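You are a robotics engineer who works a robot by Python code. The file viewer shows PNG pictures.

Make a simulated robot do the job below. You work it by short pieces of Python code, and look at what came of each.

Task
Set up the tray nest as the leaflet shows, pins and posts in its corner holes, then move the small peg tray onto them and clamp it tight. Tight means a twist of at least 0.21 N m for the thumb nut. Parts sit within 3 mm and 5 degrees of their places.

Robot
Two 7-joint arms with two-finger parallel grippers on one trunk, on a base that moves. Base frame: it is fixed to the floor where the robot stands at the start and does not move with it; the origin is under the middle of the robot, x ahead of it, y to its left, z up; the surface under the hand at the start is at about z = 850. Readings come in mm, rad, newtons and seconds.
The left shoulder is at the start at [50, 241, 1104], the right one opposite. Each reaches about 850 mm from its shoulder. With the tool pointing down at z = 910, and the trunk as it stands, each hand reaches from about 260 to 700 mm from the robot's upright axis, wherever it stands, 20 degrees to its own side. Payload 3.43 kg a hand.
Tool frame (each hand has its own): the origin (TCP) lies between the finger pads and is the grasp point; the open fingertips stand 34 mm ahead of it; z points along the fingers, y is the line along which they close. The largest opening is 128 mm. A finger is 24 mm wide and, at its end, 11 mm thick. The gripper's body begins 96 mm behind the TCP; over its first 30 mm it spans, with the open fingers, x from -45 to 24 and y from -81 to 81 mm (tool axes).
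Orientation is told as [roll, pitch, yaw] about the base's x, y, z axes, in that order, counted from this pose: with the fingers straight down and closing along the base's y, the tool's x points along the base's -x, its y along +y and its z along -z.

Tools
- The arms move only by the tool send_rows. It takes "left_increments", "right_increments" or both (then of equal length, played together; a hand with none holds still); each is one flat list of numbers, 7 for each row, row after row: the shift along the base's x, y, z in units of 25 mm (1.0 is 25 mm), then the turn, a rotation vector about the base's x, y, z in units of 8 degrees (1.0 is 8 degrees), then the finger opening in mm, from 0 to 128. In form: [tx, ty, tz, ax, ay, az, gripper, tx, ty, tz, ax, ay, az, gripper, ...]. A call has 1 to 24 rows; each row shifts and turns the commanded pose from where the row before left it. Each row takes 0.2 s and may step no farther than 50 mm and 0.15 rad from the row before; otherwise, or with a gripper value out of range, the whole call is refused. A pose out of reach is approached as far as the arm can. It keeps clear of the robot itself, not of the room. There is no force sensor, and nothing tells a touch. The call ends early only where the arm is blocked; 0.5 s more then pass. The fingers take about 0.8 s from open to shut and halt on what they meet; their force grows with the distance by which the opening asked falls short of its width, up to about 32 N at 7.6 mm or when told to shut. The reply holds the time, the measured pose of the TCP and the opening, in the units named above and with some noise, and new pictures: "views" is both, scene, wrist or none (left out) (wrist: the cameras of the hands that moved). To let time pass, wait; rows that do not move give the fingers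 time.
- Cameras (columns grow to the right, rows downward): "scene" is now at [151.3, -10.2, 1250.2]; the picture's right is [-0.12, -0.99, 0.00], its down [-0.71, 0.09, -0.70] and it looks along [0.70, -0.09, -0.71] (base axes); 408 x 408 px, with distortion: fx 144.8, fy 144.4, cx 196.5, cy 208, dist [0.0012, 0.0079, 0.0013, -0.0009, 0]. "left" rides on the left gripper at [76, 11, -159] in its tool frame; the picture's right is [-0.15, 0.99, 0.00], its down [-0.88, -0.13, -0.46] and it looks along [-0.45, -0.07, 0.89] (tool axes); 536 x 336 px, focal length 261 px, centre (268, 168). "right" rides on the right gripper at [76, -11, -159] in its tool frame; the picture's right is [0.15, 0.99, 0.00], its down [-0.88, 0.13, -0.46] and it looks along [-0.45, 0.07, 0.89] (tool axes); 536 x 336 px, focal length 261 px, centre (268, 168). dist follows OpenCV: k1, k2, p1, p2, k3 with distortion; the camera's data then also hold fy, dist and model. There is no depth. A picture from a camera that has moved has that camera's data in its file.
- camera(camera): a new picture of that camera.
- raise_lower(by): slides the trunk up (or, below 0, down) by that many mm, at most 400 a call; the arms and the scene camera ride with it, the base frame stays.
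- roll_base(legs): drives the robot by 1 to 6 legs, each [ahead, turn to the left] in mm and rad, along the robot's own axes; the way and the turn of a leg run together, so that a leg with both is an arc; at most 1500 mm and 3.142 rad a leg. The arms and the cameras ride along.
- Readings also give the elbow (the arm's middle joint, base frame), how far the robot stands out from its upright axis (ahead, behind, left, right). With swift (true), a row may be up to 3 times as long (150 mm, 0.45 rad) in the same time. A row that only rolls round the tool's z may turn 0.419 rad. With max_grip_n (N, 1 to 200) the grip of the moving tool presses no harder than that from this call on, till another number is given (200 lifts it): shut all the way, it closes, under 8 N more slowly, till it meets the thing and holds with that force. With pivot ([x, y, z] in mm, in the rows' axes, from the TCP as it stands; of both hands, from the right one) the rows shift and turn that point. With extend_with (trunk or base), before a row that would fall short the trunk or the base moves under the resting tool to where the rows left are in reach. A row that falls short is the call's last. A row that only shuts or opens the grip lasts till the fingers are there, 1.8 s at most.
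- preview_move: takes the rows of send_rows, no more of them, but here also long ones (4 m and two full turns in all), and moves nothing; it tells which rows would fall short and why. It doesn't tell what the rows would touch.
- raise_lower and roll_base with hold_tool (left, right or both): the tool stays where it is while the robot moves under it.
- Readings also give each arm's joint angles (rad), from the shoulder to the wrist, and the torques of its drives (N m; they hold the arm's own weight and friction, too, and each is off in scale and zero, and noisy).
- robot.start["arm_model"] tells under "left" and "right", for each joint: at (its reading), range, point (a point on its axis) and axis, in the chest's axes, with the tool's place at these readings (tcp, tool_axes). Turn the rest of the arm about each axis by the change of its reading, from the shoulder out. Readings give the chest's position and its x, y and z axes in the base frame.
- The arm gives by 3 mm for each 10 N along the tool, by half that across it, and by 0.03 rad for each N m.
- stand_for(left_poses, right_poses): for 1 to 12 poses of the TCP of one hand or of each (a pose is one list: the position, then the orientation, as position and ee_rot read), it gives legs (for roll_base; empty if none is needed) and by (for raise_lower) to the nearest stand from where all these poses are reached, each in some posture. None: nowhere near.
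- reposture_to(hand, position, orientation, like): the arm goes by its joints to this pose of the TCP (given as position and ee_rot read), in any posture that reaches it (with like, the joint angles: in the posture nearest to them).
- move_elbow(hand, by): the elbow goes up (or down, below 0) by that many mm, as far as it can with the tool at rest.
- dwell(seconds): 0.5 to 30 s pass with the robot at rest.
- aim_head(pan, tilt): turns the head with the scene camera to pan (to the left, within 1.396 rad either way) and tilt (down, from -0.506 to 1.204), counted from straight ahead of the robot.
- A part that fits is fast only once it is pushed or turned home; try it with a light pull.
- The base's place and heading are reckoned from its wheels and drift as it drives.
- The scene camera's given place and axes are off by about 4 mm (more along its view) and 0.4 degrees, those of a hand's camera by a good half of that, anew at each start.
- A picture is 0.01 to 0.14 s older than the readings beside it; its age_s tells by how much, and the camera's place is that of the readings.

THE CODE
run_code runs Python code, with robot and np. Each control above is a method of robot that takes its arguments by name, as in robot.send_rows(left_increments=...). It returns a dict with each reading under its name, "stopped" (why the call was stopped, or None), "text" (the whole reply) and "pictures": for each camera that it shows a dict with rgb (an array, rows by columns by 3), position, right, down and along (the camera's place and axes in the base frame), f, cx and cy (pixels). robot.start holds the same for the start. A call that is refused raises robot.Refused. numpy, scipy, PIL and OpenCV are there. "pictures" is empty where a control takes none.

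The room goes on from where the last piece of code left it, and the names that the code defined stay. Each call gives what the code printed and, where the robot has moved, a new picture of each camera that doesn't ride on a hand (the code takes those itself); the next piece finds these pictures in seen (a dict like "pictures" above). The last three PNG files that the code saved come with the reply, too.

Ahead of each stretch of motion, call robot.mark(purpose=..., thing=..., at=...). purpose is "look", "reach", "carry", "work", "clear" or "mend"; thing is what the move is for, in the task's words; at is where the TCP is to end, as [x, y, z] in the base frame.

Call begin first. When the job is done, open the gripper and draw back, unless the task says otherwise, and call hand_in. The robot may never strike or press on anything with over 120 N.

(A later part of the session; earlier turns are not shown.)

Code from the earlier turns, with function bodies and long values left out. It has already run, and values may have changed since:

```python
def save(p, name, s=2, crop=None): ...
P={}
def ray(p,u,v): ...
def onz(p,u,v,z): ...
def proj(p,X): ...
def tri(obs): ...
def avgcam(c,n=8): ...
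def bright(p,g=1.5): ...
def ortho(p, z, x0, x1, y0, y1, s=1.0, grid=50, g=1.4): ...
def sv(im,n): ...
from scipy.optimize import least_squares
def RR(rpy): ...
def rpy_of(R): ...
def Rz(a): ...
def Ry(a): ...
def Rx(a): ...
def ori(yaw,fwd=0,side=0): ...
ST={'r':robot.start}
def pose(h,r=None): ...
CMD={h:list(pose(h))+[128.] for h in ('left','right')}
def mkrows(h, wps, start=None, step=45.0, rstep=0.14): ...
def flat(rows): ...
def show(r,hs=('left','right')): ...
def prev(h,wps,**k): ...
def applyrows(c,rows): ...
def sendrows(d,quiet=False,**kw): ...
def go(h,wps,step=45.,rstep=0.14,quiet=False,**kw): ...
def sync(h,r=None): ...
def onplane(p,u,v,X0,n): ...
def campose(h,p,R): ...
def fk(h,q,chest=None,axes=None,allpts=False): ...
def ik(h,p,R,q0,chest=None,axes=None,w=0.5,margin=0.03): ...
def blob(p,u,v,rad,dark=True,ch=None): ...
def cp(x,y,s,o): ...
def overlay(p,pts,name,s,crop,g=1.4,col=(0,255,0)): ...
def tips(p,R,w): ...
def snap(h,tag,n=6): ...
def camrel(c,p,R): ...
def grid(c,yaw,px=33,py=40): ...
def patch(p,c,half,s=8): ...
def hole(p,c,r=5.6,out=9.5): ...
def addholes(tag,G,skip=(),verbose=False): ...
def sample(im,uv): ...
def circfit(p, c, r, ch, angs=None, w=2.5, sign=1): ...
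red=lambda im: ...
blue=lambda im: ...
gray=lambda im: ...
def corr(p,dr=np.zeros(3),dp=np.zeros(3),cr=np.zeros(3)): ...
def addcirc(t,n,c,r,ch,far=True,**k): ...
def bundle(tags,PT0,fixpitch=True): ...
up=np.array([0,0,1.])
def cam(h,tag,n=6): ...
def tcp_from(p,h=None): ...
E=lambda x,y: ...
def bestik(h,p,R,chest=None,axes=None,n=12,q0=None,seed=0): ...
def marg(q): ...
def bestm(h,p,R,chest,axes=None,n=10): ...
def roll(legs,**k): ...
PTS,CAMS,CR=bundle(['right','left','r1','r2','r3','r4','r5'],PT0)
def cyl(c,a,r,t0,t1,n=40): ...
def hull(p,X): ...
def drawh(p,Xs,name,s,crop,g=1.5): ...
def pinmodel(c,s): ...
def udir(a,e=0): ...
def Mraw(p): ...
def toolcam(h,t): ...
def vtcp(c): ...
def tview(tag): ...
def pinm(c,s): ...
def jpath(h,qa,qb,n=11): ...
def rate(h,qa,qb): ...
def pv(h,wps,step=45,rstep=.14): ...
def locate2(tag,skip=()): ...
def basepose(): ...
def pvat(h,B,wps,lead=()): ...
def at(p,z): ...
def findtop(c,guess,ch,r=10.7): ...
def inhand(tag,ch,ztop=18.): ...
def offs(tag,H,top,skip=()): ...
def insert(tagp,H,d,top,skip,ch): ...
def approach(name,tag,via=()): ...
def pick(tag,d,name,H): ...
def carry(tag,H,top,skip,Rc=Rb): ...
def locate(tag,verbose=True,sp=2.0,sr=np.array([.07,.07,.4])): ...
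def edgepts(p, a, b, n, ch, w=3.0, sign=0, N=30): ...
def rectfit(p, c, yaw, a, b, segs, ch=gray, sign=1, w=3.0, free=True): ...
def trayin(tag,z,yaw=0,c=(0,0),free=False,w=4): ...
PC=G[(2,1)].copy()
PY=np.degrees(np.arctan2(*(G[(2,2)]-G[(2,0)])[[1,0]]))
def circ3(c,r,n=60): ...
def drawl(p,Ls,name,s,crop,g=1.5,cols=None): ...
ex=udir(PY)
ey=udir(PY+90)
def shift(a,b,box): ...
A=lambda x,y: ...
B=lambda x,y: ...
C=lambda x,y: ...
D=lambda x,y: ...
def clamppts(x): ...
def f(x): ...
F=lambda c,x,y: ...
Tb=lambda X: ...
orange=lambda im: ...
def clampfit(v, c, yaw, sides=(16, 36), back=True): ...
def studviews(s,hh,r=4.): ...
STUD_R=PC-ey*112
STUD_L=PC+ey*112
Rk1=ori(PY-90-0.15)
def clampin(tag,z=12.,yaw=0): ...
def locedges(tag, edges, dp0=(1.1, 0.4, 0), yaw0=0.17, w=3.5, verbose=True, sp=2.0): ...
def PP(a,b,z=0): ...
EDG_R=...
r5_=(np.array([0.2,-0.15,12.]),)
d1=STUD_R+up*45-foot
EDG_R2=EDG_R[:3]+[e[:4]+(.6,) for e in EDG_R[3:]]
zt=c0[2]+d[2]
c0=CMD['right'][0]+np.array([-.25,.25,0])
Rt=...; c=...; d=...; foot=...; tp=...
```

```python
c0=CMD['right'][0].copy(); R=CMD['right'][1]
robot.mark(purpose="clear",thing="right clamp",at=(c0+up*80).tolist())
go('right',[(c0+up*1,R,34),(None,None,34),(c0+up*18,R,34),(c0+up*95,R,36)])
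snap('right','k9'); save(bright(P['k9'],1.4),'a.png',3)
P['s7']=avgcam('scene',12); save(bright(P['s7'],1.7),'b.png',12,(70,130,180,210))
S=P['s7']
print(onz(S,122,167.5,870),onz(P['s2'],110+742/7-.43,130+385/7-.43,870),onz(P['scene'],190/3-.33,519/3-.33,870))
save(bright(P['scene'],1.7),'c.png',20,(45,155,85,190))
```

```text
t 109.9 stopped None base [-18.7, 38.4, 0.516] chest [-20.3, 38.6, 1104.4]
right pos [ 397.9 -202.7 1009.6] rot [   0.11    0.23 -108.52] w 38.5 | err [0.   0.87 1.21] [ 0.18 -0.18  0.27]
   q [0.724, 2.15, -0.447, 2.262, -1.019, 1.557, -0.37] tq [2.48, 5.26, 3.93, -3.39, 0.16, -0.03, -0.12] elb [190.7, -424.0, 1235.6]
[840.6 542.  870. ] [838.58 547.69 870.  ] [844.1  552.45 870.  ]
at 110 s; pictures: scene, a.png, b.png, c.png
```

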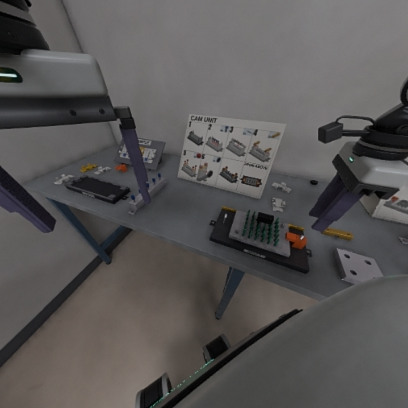

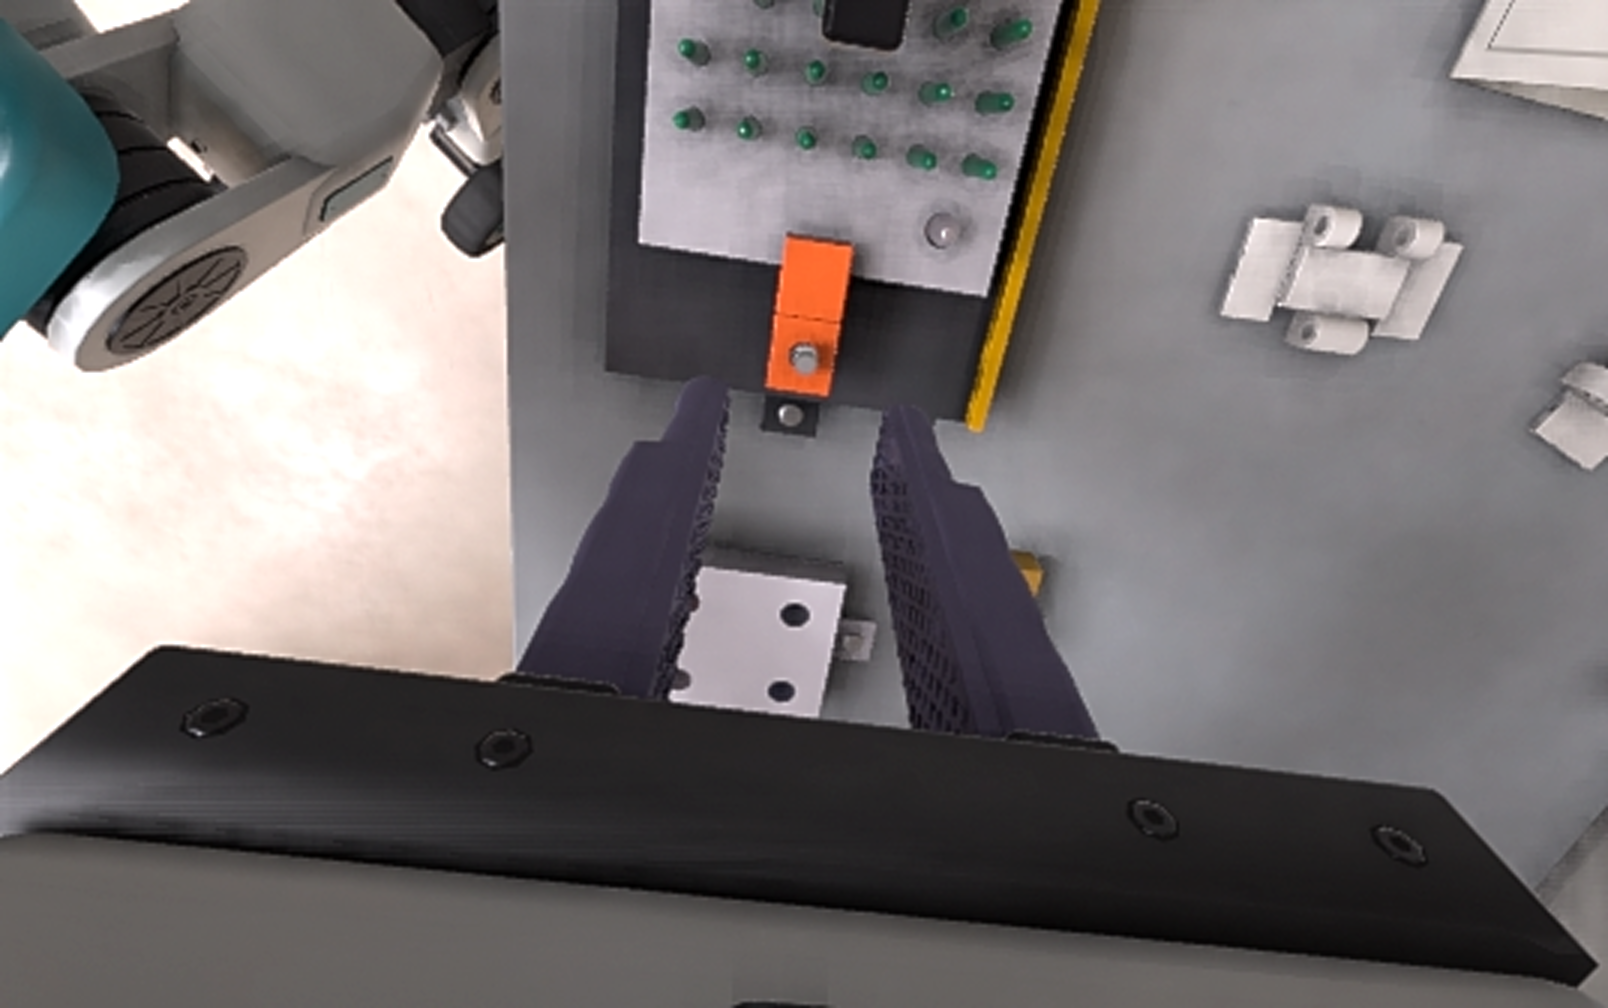

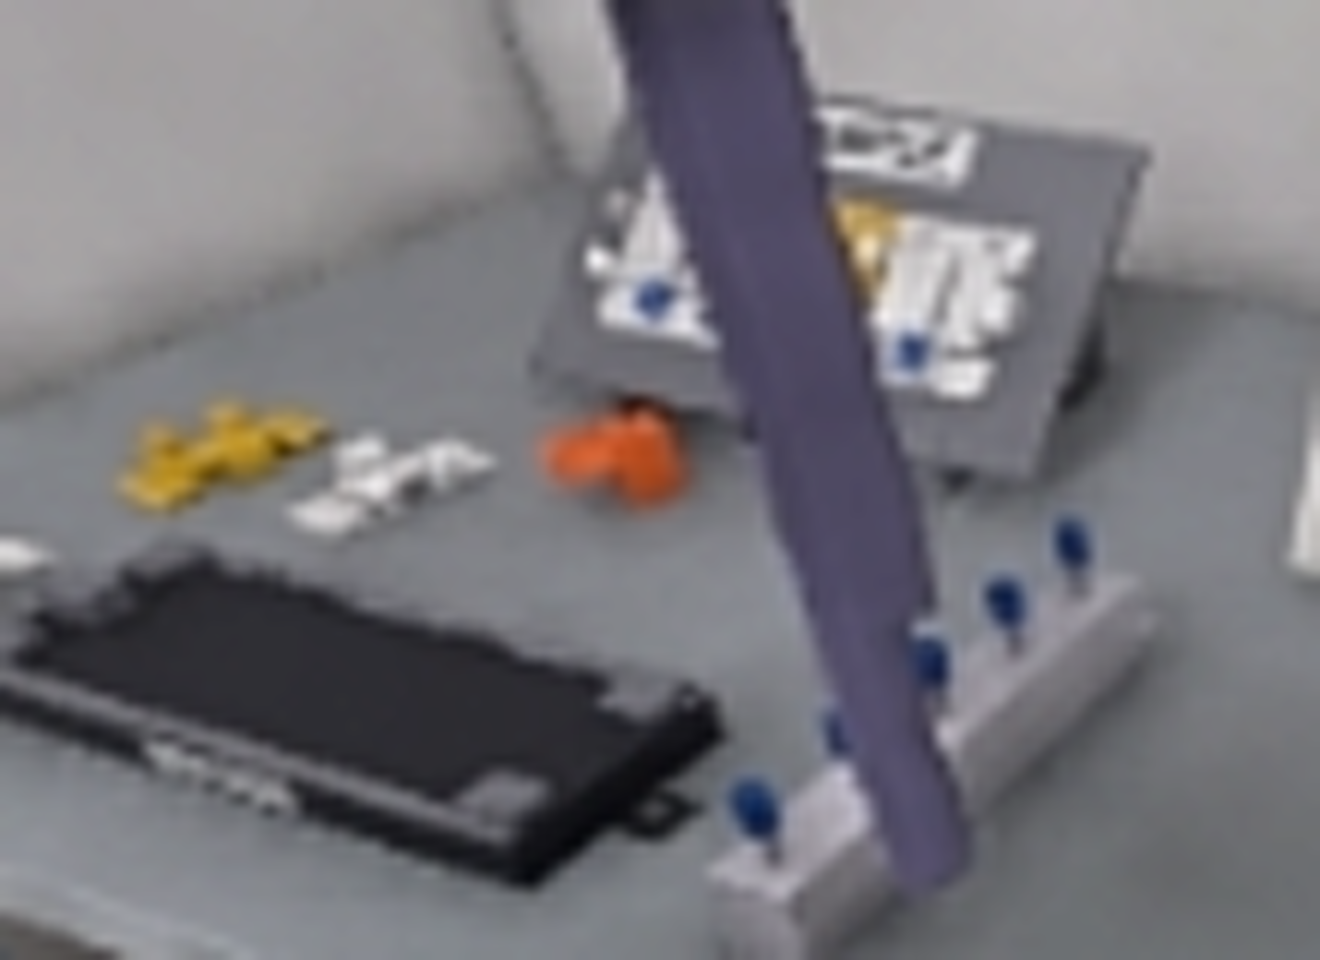

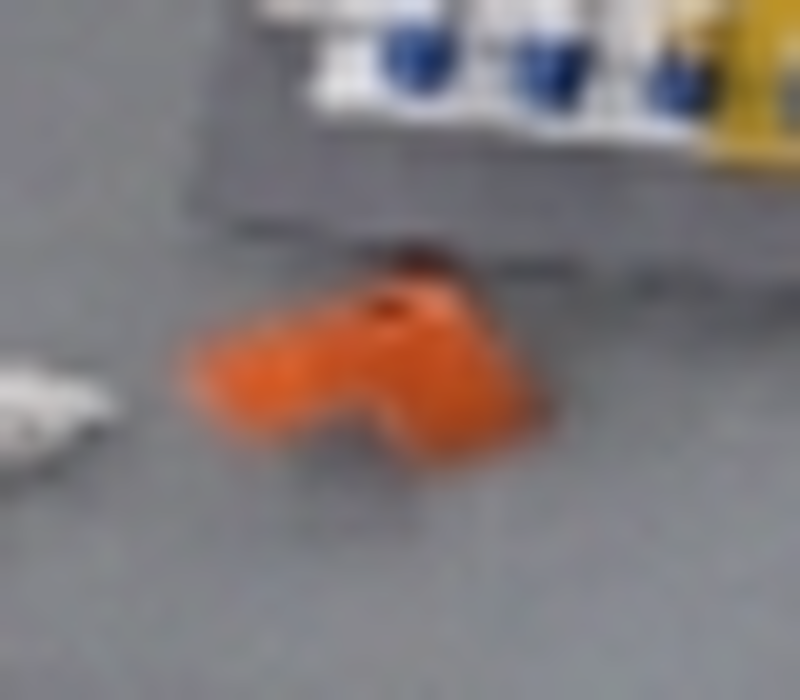

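```python
S=P['scene']; Fz=lambda x,y,z:onz(S,*cp(x,y,20,(45,155)),z)
hL=Fz(385,307,883); nL=Fz(205,362,883); print(hL,nL,np.degrees(np.arctan2(*(nL-hL)[[1,0]])),Fz(430,478,850),Fz(555,425,850))
ck8=corr(P['k8'],cr=CR['right']); ck9=corr(P['k9'],cr=CR['right']); ct9=corr(P['t9'],cr=CR['right'])
X,e=tri([F(ck9,185,301),F(ck8,64,339),F(ct9,213,462)]); print('hip',Tb(X),e)
X,e=tri([F(ck9,356,189),F(ck8,282,200),F(ct9,358,345)]); print('thigh',Tb(X),e)
print('wheel',Tb(onz(*F(ck9,475,256),40)),Tb(onz(*F(ck9,442,215),40)), 'foot',Tb(onz(*F(ck9,432,127),100)))
BF=lambda X:np.array([X[:2]@ex[:2],X[:2]@ey[:2]])
for n,X in dict(base=np.r_[basepose()[0],0],clampL=hL,studR=STUD_R,studL=STUD_L,nutA=np.array([782,-452,0]),nutB=onz(P['s3'],*(339.5,192.5),860),leg=np.array([352,-57,0]),legL=np.array([690,903,0])).items(): print(n,X[:2],BF(X))
S=P['s7']
for n,(x,y,z) in dict(sampleBR=(1030,480,855),sampleBL=(530,372,855),rackfront=(760,800,905),rackback=(1072,540,905)).items(): print(n,BF(onz(S,*cp(x,y,12,(70,130)),z)))
print('nutB',BF(onz(P['s1'],776/3-.33,588/3-.33,857)),onz(P['s1'],776/3-.33,588/3-.33,857))
save(bright(P['s3'],1.6),'a.png',10,(270,150,408,250))
save(bright(P['s1'],1.6),'b.png',10,(220,160,345,240))
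```

```text
[846.62 542.37 883.  ] [825.02 570.09 883.  ] 127.91217795200374 [823.49 541.51 850.  ] [844.76 523.17 850.  ]
hip [ -80.29 -187.71  668.53] [2.56, 1.62, 3.56]
thigh [  18.27 -192.85  584.  ] [3.66, 4.71, 8.35]
wheel [-176.21 -204.81   40.  ] [-168.15 -141.39   40.  ] foot [-71.21 -80.39 100.  ]
base [-20.3  38.6] [-31.57  30.09]
clampL [846.62 542.37] [628.85 784.52]
studR [ 399.51 -201.73] [443.03 -63.46]
studL [471.11  10.52] [443.03 160.54]
nutA [ 782 -452] [ 885.45 -178.34]
nutB [ 339.92 -841.47] [ 591.04 -688.68]
leg [352 -57] [351.75  58.5 ]
legL [690 903] [ 365.18 1076.17]
sampleBR [697.28 616.46]
sampleBL [695.7  922.67]
rackfront [407.85 511.09]
rackback [586.74 510.25]
nutB [ 595.01 -692.91] [ 342.32 -846.74  857.  ]
at 110 s; pictures: a.png, b.png
```

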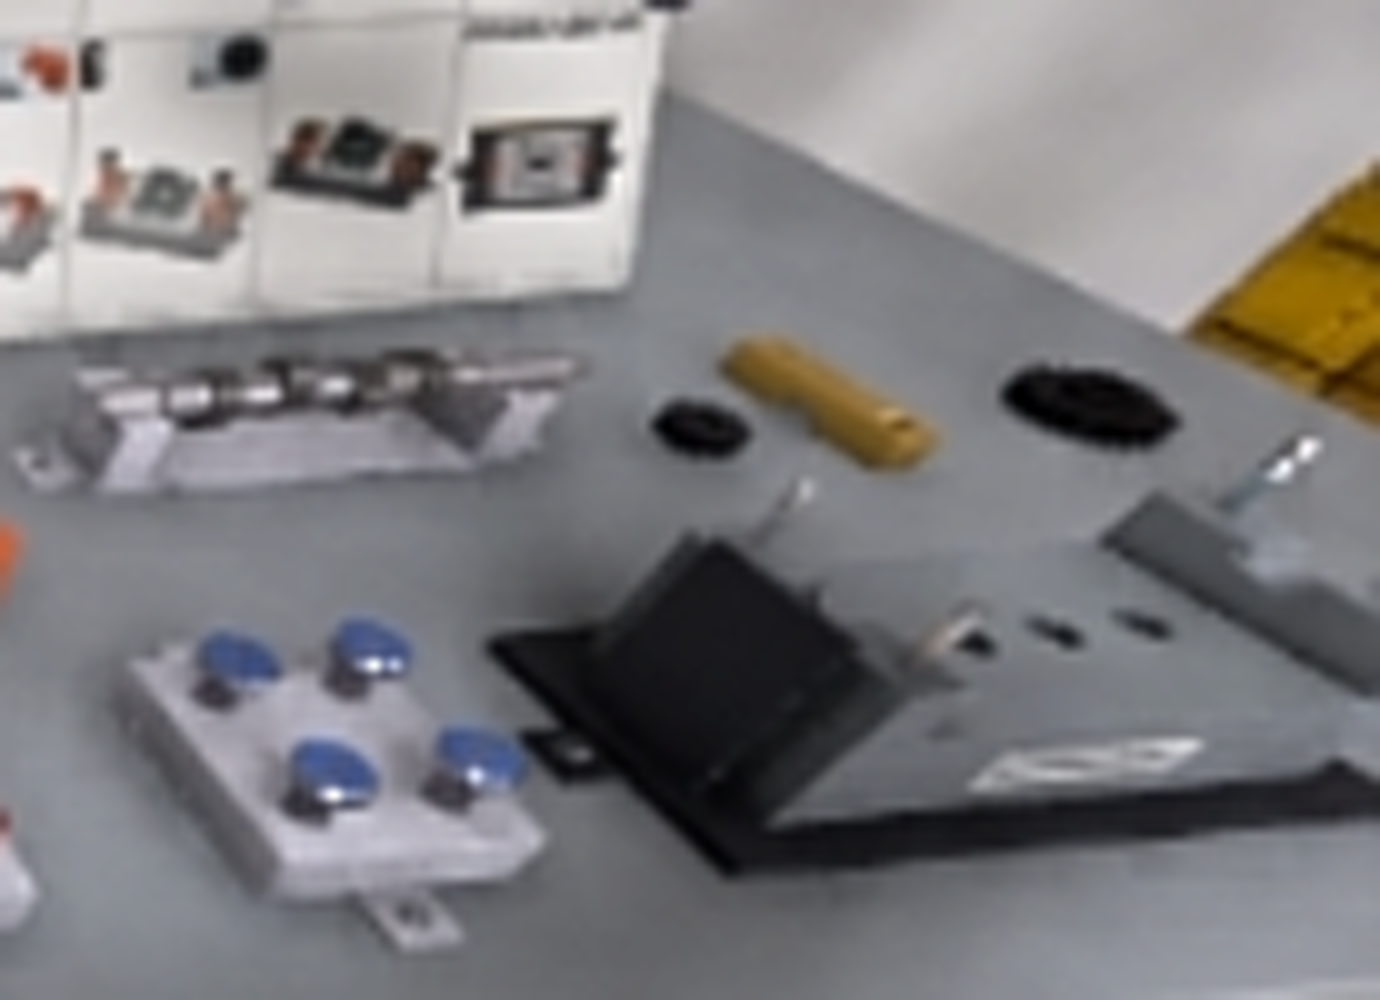

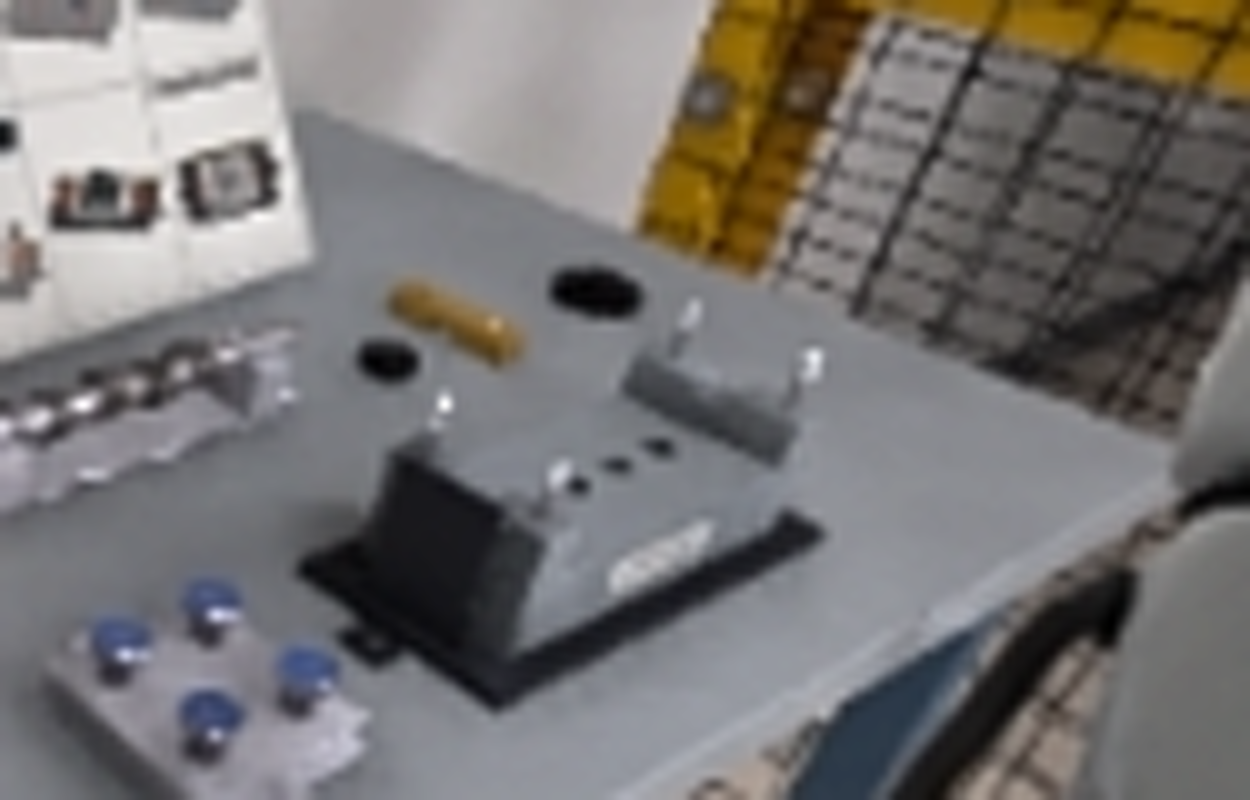

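```python
def WB(d,l,z=0): return ex*d+ey*l+up*z
HB=PY+90
S=P['s2']
for (x,y) in ((320,835),(430,790),(580,727)): print('left wall foot',BF(onz(S,x/3-.33,y/3-.33,0)))
for S,(u,v) in ((P['s2'],(672/3-.33,470/3-.33)),(P['s2'],(715/3-.33,60/3-.33)),(P['s7'],cp(548,160,12,(70,130))),(P['s7'],cp(495,15,12,(70,130)))):
    o,dd=ray(S,u,v); print('corner',[BF(o+dd*(L-o@ey)/(dd@ey)).round() for L in (1150,1200,1250)])
CLL=np.array([840,540,0.])
B1=tuple(WB(68,346)[:2])+(HB,)
print(pvat('right',B1,[(at(CLL,1000),ori(-52),36),(at(CLL,895),ori(-52),36),(at(CLL,1000),ori(-52),36)]))
NA=np.array([782,-452,0.]); NB=np.array([341,-844,0.])
for l0 in (-270,-320,-370):
    B2=tuple(WB(68,l0)[:2])+(HB,)
    print(l0,'clamp',pvat('right',B2,[(at(STUD_L,1000),ori(20),36),(at(STUD_L,980),ori(HB),36),(at(STUD_L,912),ori(HB),36)])[:130])
    print(l0,'nutA',pvat('right',B2,[(at(NA-ex*150,1020),ori(-30),36),(at(NA-ex*30,950),ori(PY,12),36),(at(NA,886),ori(PY,12),36),(at(STUD_L,1000),ori(0),36)])[:130])
    print(l0,'nutB',pvat('right',B2,[(at(NB+ey*300,1050),ori(-100),36),(at(NB,1000),ori(-120),36),(at(NB,886),ori(-120),36),(at(NB,1030),ori(-120),36),(at(STUD_R,1000),ori(0),36),(at(STUD_R,940),ori(0),36)])[:130])
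```

```text
left wall foot [-258.87 1131.74]
left wall foot [  62.79 1130.66]
left wall foot [ 625.73 1137.85]
corner [array([ 954., 1150.]), array([ 994., 1200.]), array([1034., 1250.])]
corner [array([ 953., 1150.]), array([ 993., 1200.]), array([1033., 1250.])]
corner [array([ 938., 1150.]), array([ 979., 1200.]), array([1020., 1250.])]
corner [array([ 939., 1150.]), array([ 980., 1200.]), array([1021., 1250.])]
every row is in reach
-270 clamp every row is in reach
-270 nutA every row is in reach
-270 nutB right hand would fall short: row 1, 2, 3, 4, 5, 6 (row 1: joint 2, 6 at its end (1 is at the shoulder); short by 193.0 mm and 0.27
-320 clamp every row is in reach
-320 nutA every row is in reach
-320 nutB right hand would fall short: row 1, 2, 3, 4, 5 (row 1: joint 2, 6 at its end (1 is at the shoulder); short by 142.0 mm and 0.244 r
-370 clamp every row is in reach
-370 nutA every row is in reach
-370 nutB right hand would fall short: row 1, 2, 3, 4, 5 (row 1: joint 2, 6 at its end (1 is at the shoulder); short by 89.0 mm and 0.175 ra
at 110 s; pictures: scene
```

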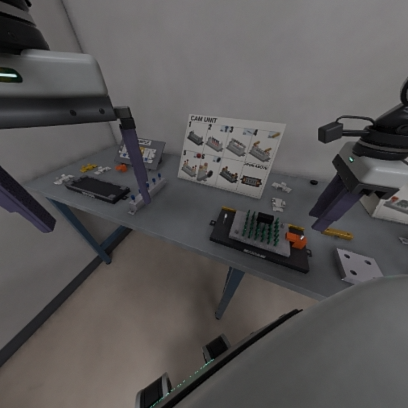

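```python
robot.mark(purpose="reach",thing="far clamp",at=at(CLL,897).tolist())
go('right',[(CMD['right'][0]+np.array([12,10,42]),ori(-94),36)],quiet=True)
b,hd=basepose(); turn=np.radians(HB-hd); d0=b@ex[:2]; Rr=(68-d0)/(1-np.cos(turn)); print(hd,turn,Rr,Rr*turn)
r=roll([[float(Rr*turn),float(turn)],[55,0]]); print(r['text'][-60:], BF(np.r_[basepose()[0],0]),basepose()[1]-HB)
p=cam('right','m0'); save(bright(p,1.3),'a.png',2)
P['s8']=avgcam('scene'); save(bright(P['s8'],1.6),'b.png',3)
```

```text
29.66173688326048 0.7277684981981907 393.6624857474981 286.4951560494234
t 114.0 stopped None base [174.5, 300.2, 1.229] chest [176.0, 302.0, 1104.5]
left pos [ 271.6  661.6 1121. ] rot [-0.11  0.   70.65] w 127.7 | err [0. 0. 0.] [0. 0. 0.]
   q [1.941, 0.241, -1.189, 1.574, -1.171, 2.009, -1.642] tq [11.36, 2.27, 5.88, -0.89, -0.06, 0.13, 0.03] elb [8.9, 713.4, 1220.1]
right pos [ 651.3  407.7 1051.6] rot [ -0.06   0.17 -53.06] w 35.3 | err [0. 0. 0.] [0. 0. 0.]
   q [0.627, 2.07, -0.213, 2.143, -0.974, 1.714, -0.578] tq [2.67, 5.59, 3.95, -3.44, 0.06, -0.03, -0.1] elb [657.6, 112.1, 1230.6]
.0], [-0.0001, -0.0002, 1.0]]
head pan, tilt: [-0.45, 0.749] [ 70.24 342.41] -0.9199698725548728
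at 114 s; pictures: scene, a.png, b.png
```

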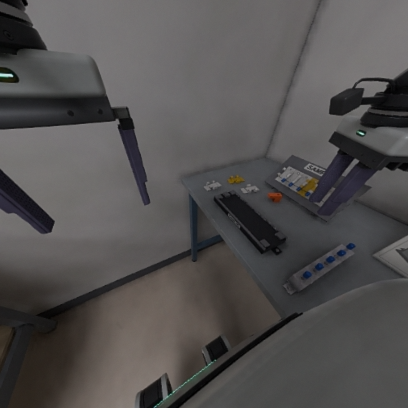

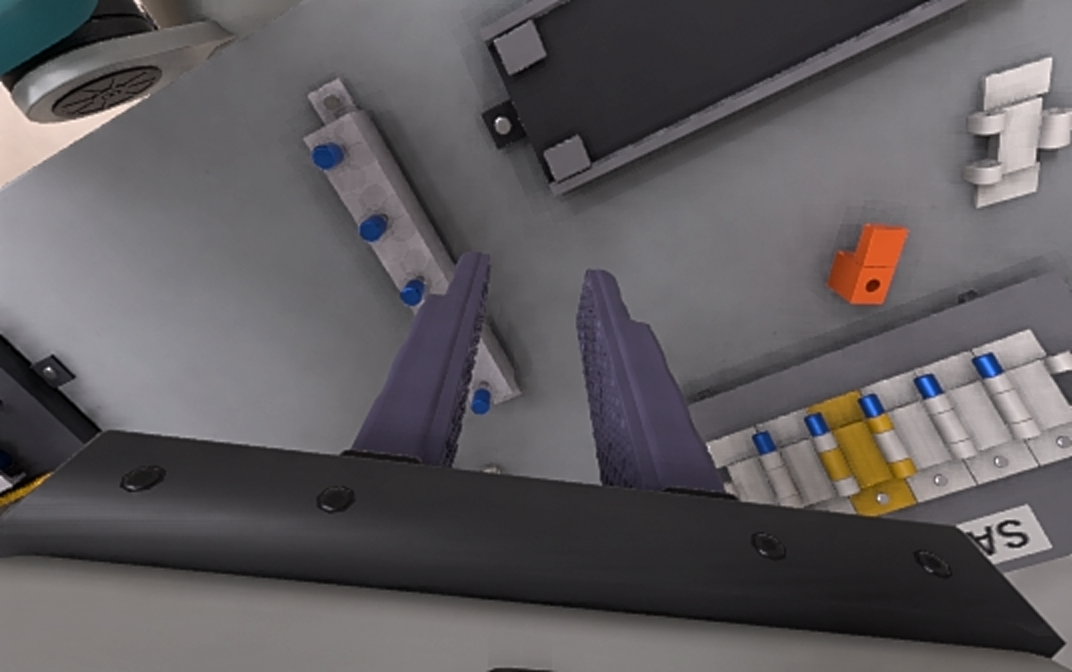

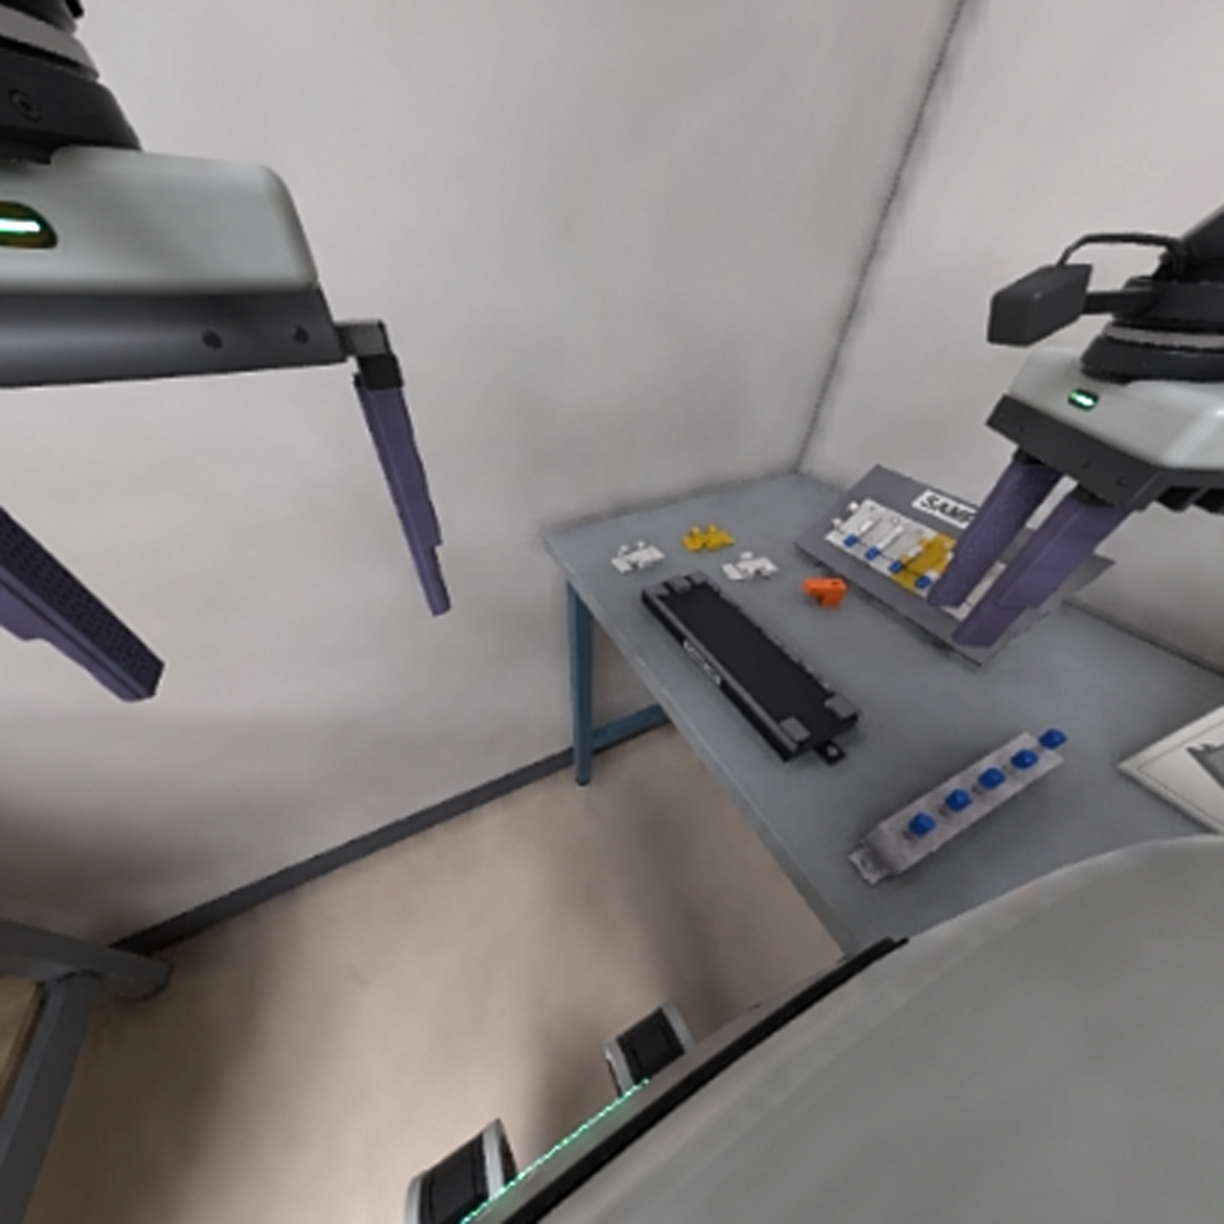

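```python
c=corr(P['m0'],cr=CR['right'])
g=onz(c,873/2-.25,285/2-.25,885.6); n=onz(c,887/2-.25,226/2-.25,885.6); ky=np.degrees(np.arctan2(*(n-g)[[1,0]])); print(g,ky,BF(g))
r_=rectfit(c,g,ky,13,11,[('+y',-10,36),('-y',-10,36),('-x',-8,8)][1:] if False else [('-y',-10,36),('-x',-8,8)],ch=orange,w=3,free=False); print(r_)
print('sample edge',BF(onz(c,850/2,338/2,858)),BF(onz(c,1040/2,277/2,858)),'cart',BF(onz(P['s8'],165/3,975/3,0)),BF(onz(P['s8'],20/3,1200/3,200)))
Rk=ori(ky-180); ck=at(g,0)
wps=[(at(ck-ey*35-ex*15,1000),Rk,36),(at(ck,955),Rk,36),(at(ck,935),Rk,36)]
t=pv('right',wps+[(at(ck,895),Rk,36)]); print(t); assert 'every' in t
go('right',wps)
c=cam('right','m1'); print(vtcp(c)[0]); save(bright(c,1.3),'a.png',2)
hc,ky,rr=clampfit(c,at(ck,885.6),ky,(-10,36)); tp,Rt=vtcp(c); print(np.degrees(rpy_of(Rt)))
```

```text
[846.5  531.39 885.6 ] 139.34151147361706 [632.25 774.08]
(array([845.97, 531.17, 885.6 ]), np.float64(134.57), 13, 11, 0.11)
sample edge [687.51 763.29] [697.23 895.16] cart [-651.2  1087.79] [-643.98  788.93]
every row is in reach
t 116.7 stopped None base [174.6, 300.5, 1.229] chest [176.2, 302.5, 1104.5]
right pos [847.6 533.2 933.5] rot [  0.11   0.23 -40.91] w 35.3 | err [ 1.1   1.81 -1.5 ] [ 0.24  0.1  -0.25]
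   q [-0.576, 2.061, 0.297, 1.318, -1.082, 1.37, -1.288] tq [9.32, 7.66, 4.49, -3.22, 0.09, -0.03, -0.11] elb [707.9, 271.6, 1221.0]
[847.88 534.73 937.12]
hole (array([846.19, 531.84, 885.6 ]), np.float32(9.3974495)) rect (array([846.27, 532.5 , 885.6 ]), np.float64(133.97), np.float64(13.0), np.float64(11.17), 0.11)
[  0.11   0.08 -40.88]
at 117 s; pictures: scene, a.png
```

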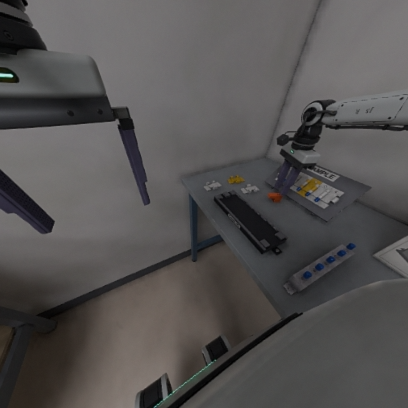

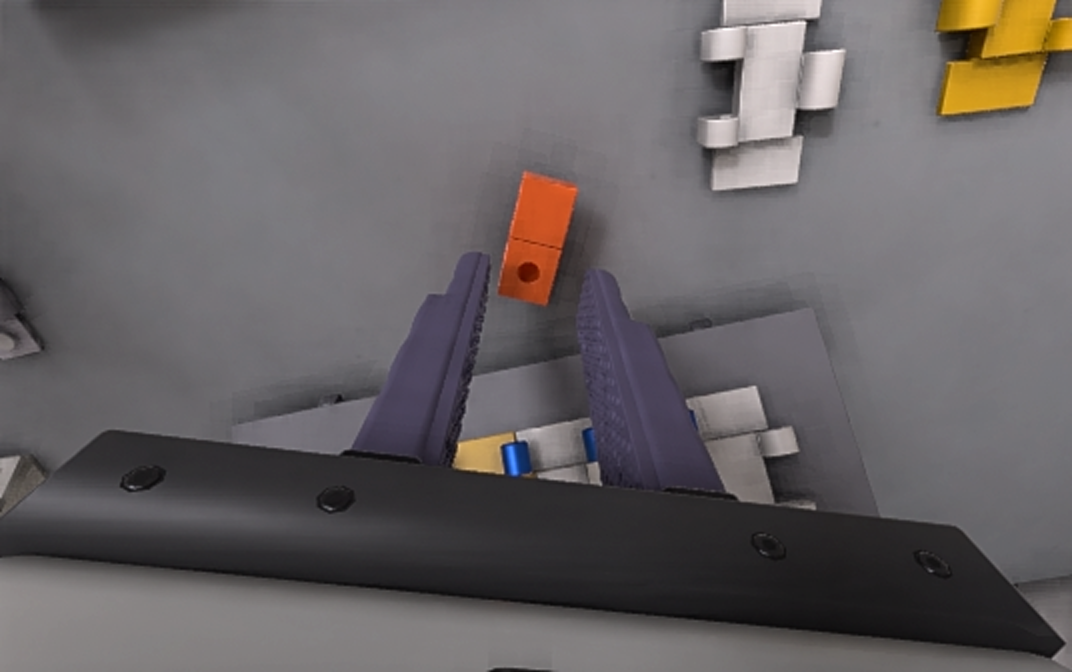

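```python
Rk=Rz(ky-180-np.degrees(rpy_of(Rt))[2])@CMD['right'][1]
c0=CMD['right'][0]+at(rr[0],897.6)-tp
go('right',[(c0+up*20,Rk,36),(c0,Rk,36,2)],quiet=True)
snap('right','m2'); t,_,rr=clampfit(tview('m2'),np.array([0,0,12.]),0,(-10,36)); t=rr[0]; print(vtcp(corr(P['m2'],cr=CR['right']))[0])
c0=c0+Rk@np.array([t[0]*.7,t[1],0])
go('right',[(c0,Rk,26),(c0,Rk,0),(c0,Rk,0)],quiet=True); print(ST['r']['right_width'])
snap('right','m3'); clampin('m3')
robot.mark(purpose="carry",thing="far clamp onto the left stud",at=at(STUD_L,916).tolist())
go('right',[(c0+up*6,Rk,0),(c0+up*30,Rk,0)])
snap('right','m4'); rm=clampin('m4')
overlay(tview('m4'),[],'a.png',6,(200,65,330,195),1.3)
```

```text
hole (array([ 0.22,  0.02, 12.  ]), np.float32(8.963237)) rect (array([ 0.45,  0.29, 12.  ]), np.float64(0.34), np.float64(13.0), np.float64(11.07), 0.05)
[845.26 530.1  897.67]
21.3
clamp in hand (array([ 0.44, -0.28, 12.  ]), np.float64(0.65), 13, 11, 0.06)
t 119.9 stopped None base [174.6, 300.5, 1.229] chest [176.3, 302.5, 1104.5]
right pos [846.  530.8 925.3] rot [  0.11   0.11 -45.89] w 21.3 | err [ 1.12  1.21 -0.18] [ 0.16 -0.   -0.08]
   q [-0.569, 2.056, 0.269, 1.339, -1.082, 1.344, -1.197] tq [9.28, 7.81, 4.78, -3.28, 0.21, 0.06, -0.11] elb [710.2, 269.3, 1219.9]
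clamp in hand (array([ 0.57, -0.2 , 12.  ]), np.float64(0.43), 13, 11, 0.1)
at 120 s; pictures: scene, a.png
```

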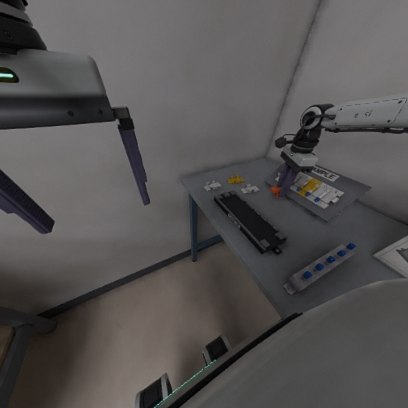

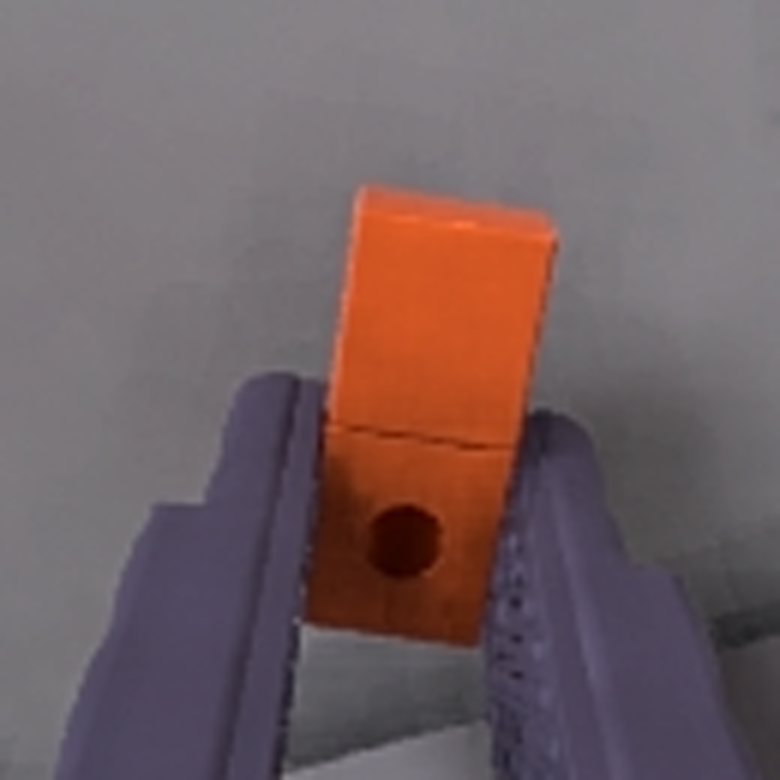

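```python
b,hd=basepose()
for back in (700,760,820):
    bb=b-udir(hd)[:2]*back; B2=(bb[0],bb[1],hd); print('back',back,BF(np.r_[bb,0]))
    s1=[(at(STUD_L+ex*60,1030),ori(10),0),(at(STUD_L,980),ori(HB),0),(at(STUD_L,912),ori(HB),0),(at(STUD_L,1000),ori(HB),36)]
    s2=[(WB(650,-130,1020),ori(0),36),(at(NA-ex*30,950),ori(PY,14),36),(at(NA,886),ori(PY,14),36),(WB(650,-130,1020),ori(PY,14),36),(at(STUD_L,1000),ori(40,14),36),(at(STUD_L,940),ori(HB,14),36)]
    s3=[(at(STUD_L,1020),ori(-60),36),(WB(620,-150,1010),ori(-70),36),(WB(630,-450,1000),ori(-90),36),(at(NB,990),ori(-120),36),(at(NB,886),ori(-120),36),(at(NB,980),ori(-120),36),(WB(630,-450,1000),ori(-90),36),(WB(560,-150,1000),ori(0),36),(at(STUD_R,980),ori(50),36),(at(STUD_R,940),ori(HB),36)]
    print(pvat('right',B2,s1+s2)[:200]); print(pvat('right',B2,s3)[:200])
```

```text
back 700 [  59.13 -356.93]
every row is in reach
right hand would fall short: row 3, 4, 5, 6, 7, 8 (row 3: joint 2, 6 at its end (1 is at the shoulder); short by 114.0 mm and 0.14 rad; another posture of the arm reaches the last pose; with extend_wi
back 760 [  58.16 -416.92]
every row is in reach
right hand would fall short: row 2, 3, 4, 5, 6, 7, 8 (row 2: joint 6 at its end (1 is at the shoulder); short by 70.0 mm and 0.035 rad; another posture of the arm reaches the last pose; with extend_wi
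back 820 [  57.2  -476.91]
right hand would fall short: row 1, 2, 3, 4, 5 (row 1: joint 1, 2 at its end (1 is at the shoulder); short by 69.0 mm and 0.262 rad; another posture of the arm reaches the last pose; with extend_with 
right hand would fall short: row 1, 2, 4, 5, 6, 7 (row 1: joint 1, 2 at its end (1 is at the shoulder); short by 64.0 mm and 0.052 rad; another posture of the arm reaches the last pose; with extend_wi
at 120 s; pictures: scene
```

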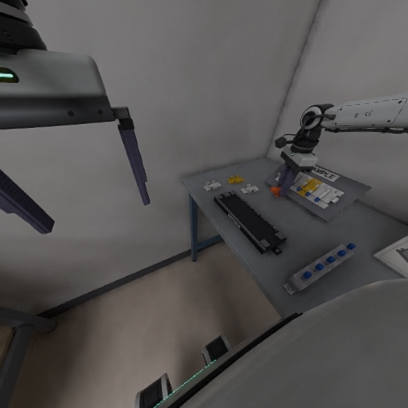

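```python
back=680
hov=at(STUD_L,992)+udir(hd)*back; Rk1=ori(HB-0.3)
c0=CMD['right'][0].copy()
wps=[(at(c0-ex*15,965),ori(-38),0),(hov,Rk1,0)]
t=pv('right',wps+[(hov-up*80,Rk1,0)]); print(t,BF(hov)); assert 'every' in t
go('right',wps)
r=roll([[-back,0]]); print(r['text'][-60:], BF(np.r_[basepose()[0],0]),basepose()[1]-HB)
snap('right','m5'); clampin('m5'); save(bright(P['m5'],1.4),'a.png',3)
```

```text
every row is in reach [453.95 840.46]
t 123.3 stopped None base [174.6, 300.5, 1.229] chest [176.3, 302.5, 1104.5]
right pos [699.6 652.7 992.5] rot [ 0.06  0.06 71.05] w 21.3 | err [0.83 1.42 0.5 ] [-0.04  0.07 -0.01]
   q [-0.771, 2.334, 0.693, 1.41, -1.016, 1.449, -2.826] tq [11.87, 3.95, 4.69, -3.72, 0.16, 0.02, -0.1] elb [676.6, 354.7, 1255.0]
t 126.9 stopped None base [-47.5, -340.6, 1.229] chest [-52.6, -338.2, 1104.0]
left pos [  41.5   20.9 1120.7] rot [-0.11 -0.11 70.87] w 127.7 | err [0. 0. 0.] [0. 0. 0.]
   q [1.941, 0.241, -1.189, 1.574, -1.171, 2.009, -1.642] tq [11.76, 1.55, 5.51, -1.2, 0.01, 0.2, 0.02] elb [-221.3, 70.8, 1219.0]
right pos [469.9  13.5 991.6] rot [ 0.17 -0.06 71.05] w 21.3 | err [0. 0. 0.] [0. 0. 0.]
   q [-0.77, 2.332, 0.693, 1.41, -1.016, 1.447, -2.822] tq [11.44, 4.5, 4.5, -3.78, 0.1, 0.04, -0.12] elb [449.3, -285.2, 1253.4]
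01], [-0.0001, -0.0006, 1.0]]
head pan, tilt: [-0.45, 0.749] [  58.26 -337.27] -0.726099509926641
clamp in hand (array([ 0.69,  0.24, 12.  ]), np.float64(0.12), 13, 11, 0.05)
at 127 s; pictures: scene, a.png
```

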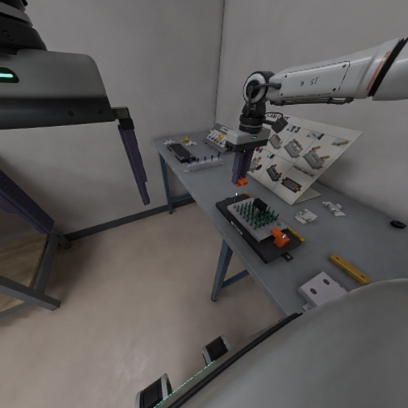

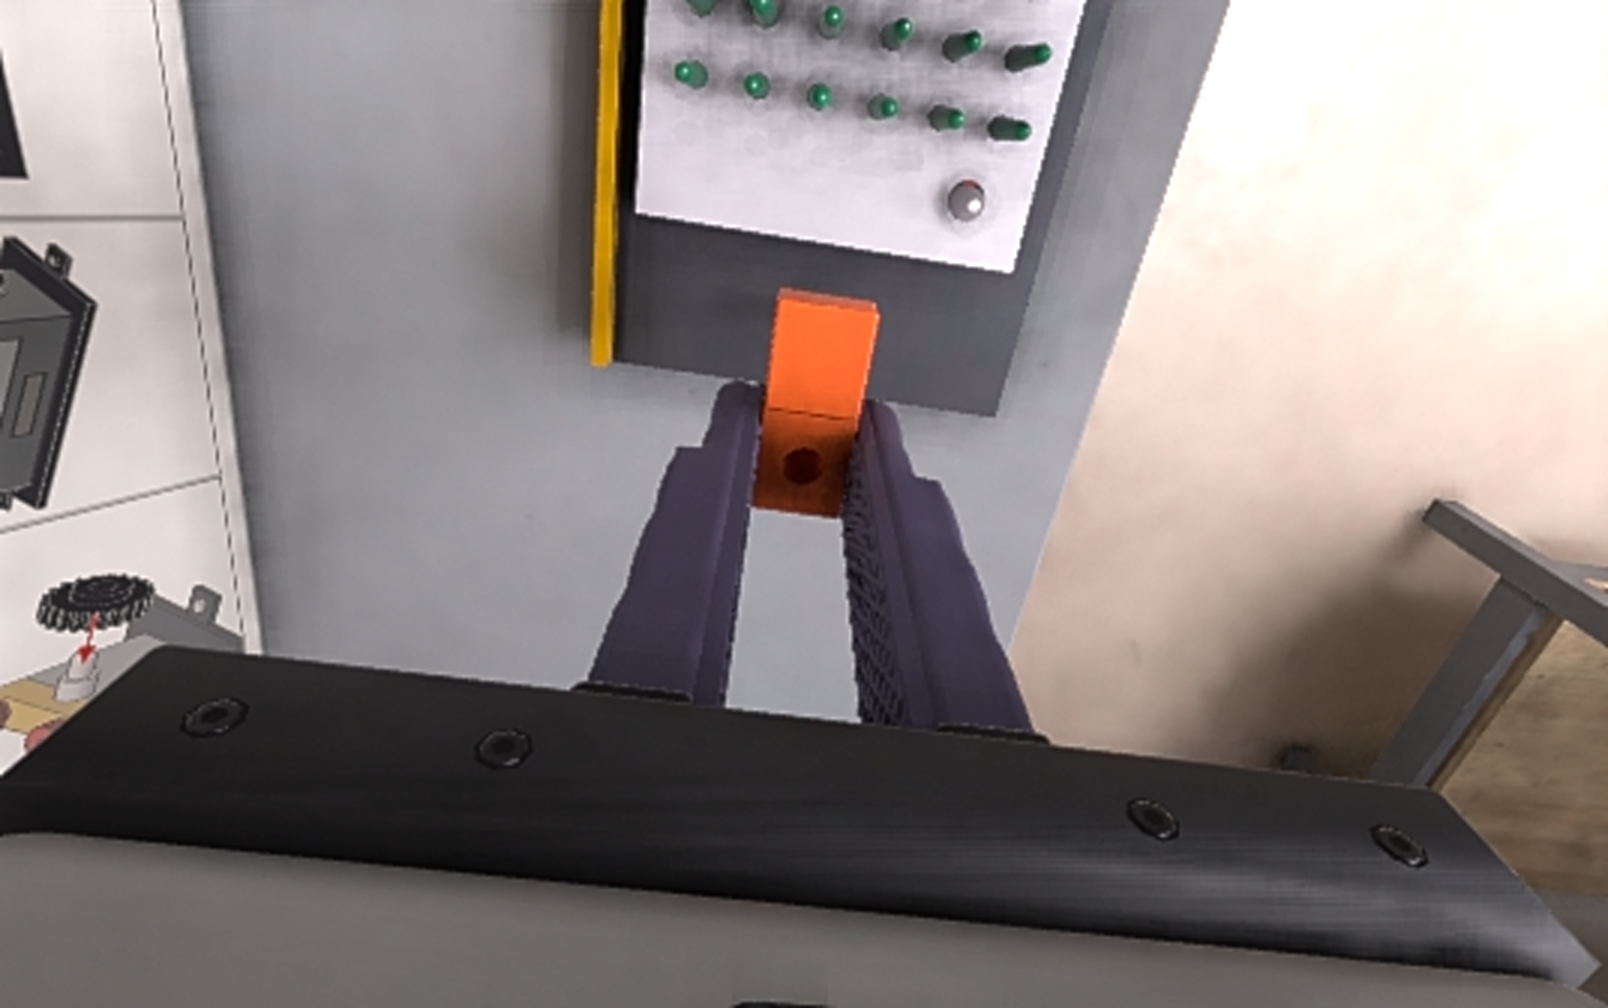

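```python
EDG_L=[(PP(-74.75,50),PP(-74.75,135),-ex,-1,.15),(PP(-70,139.7),PP(-45,139.7),ey,-1,.15),(PP(48,139.7),PP(68,139.7),ey,-1,.15),(PP(-55,85,22),PP(-25,85,22),ey,1,.6),(PP(25,85,22),PP(55,85,22),ey,1,.6),(PP(-60.1,25,22),PP(-60.1,80,22),-ex,1,.5),(PP(60.1,25,22),PP(60.1,80,22),ex,1,.5)]
c=corr(P['m5'],cr=CR['right'])
a=onz(c,*F(c,1013,272)[1:],PC[2]+22); b_=onz(c,*F(c,636,211)[1:],PC[2]+22); print(a-PP(-60,85,22),b_-PP(60,85,22))
dp0=-((a+b_)/2-PP(0,85,22)); print(dp0)
c=locedges('m5',EDG_L,dp0=dp0,yaw0=.2,sp=5); tp,Rt=vtcp(c)
drawl(c,[np.array(e[:2]) for e in EDG_L],'a.png',6,(180,0,400,180),1.5)
hin=np.array([0.45,0.0,12.])
foot=tp+Rt@(hin+[0,0,33]); d=STUD_L+up*45-foot; print(tp,CMD['right'][0],np.degrees(rpy_of(Rt)),'d',d)
```

```text
[-6.9  -6.78  0.  ] [-7.34 -8.23  0.  ]
[ 7.12  7.5  -0.  ]
locedges m5 [ 6.7   6.45 -0.2  -0.04  0.02  0.73] [-0.08, 0.04, 0.1, -1.25, -1.06, 0.07, -0.34]
[475.65  19.21 994.37] [469.9  13.5 991.6] [ 0.03 -0.12 71.89] d [ -4.42  -8.36 -31.5 ]
at 127 s; pictures: a.png
```

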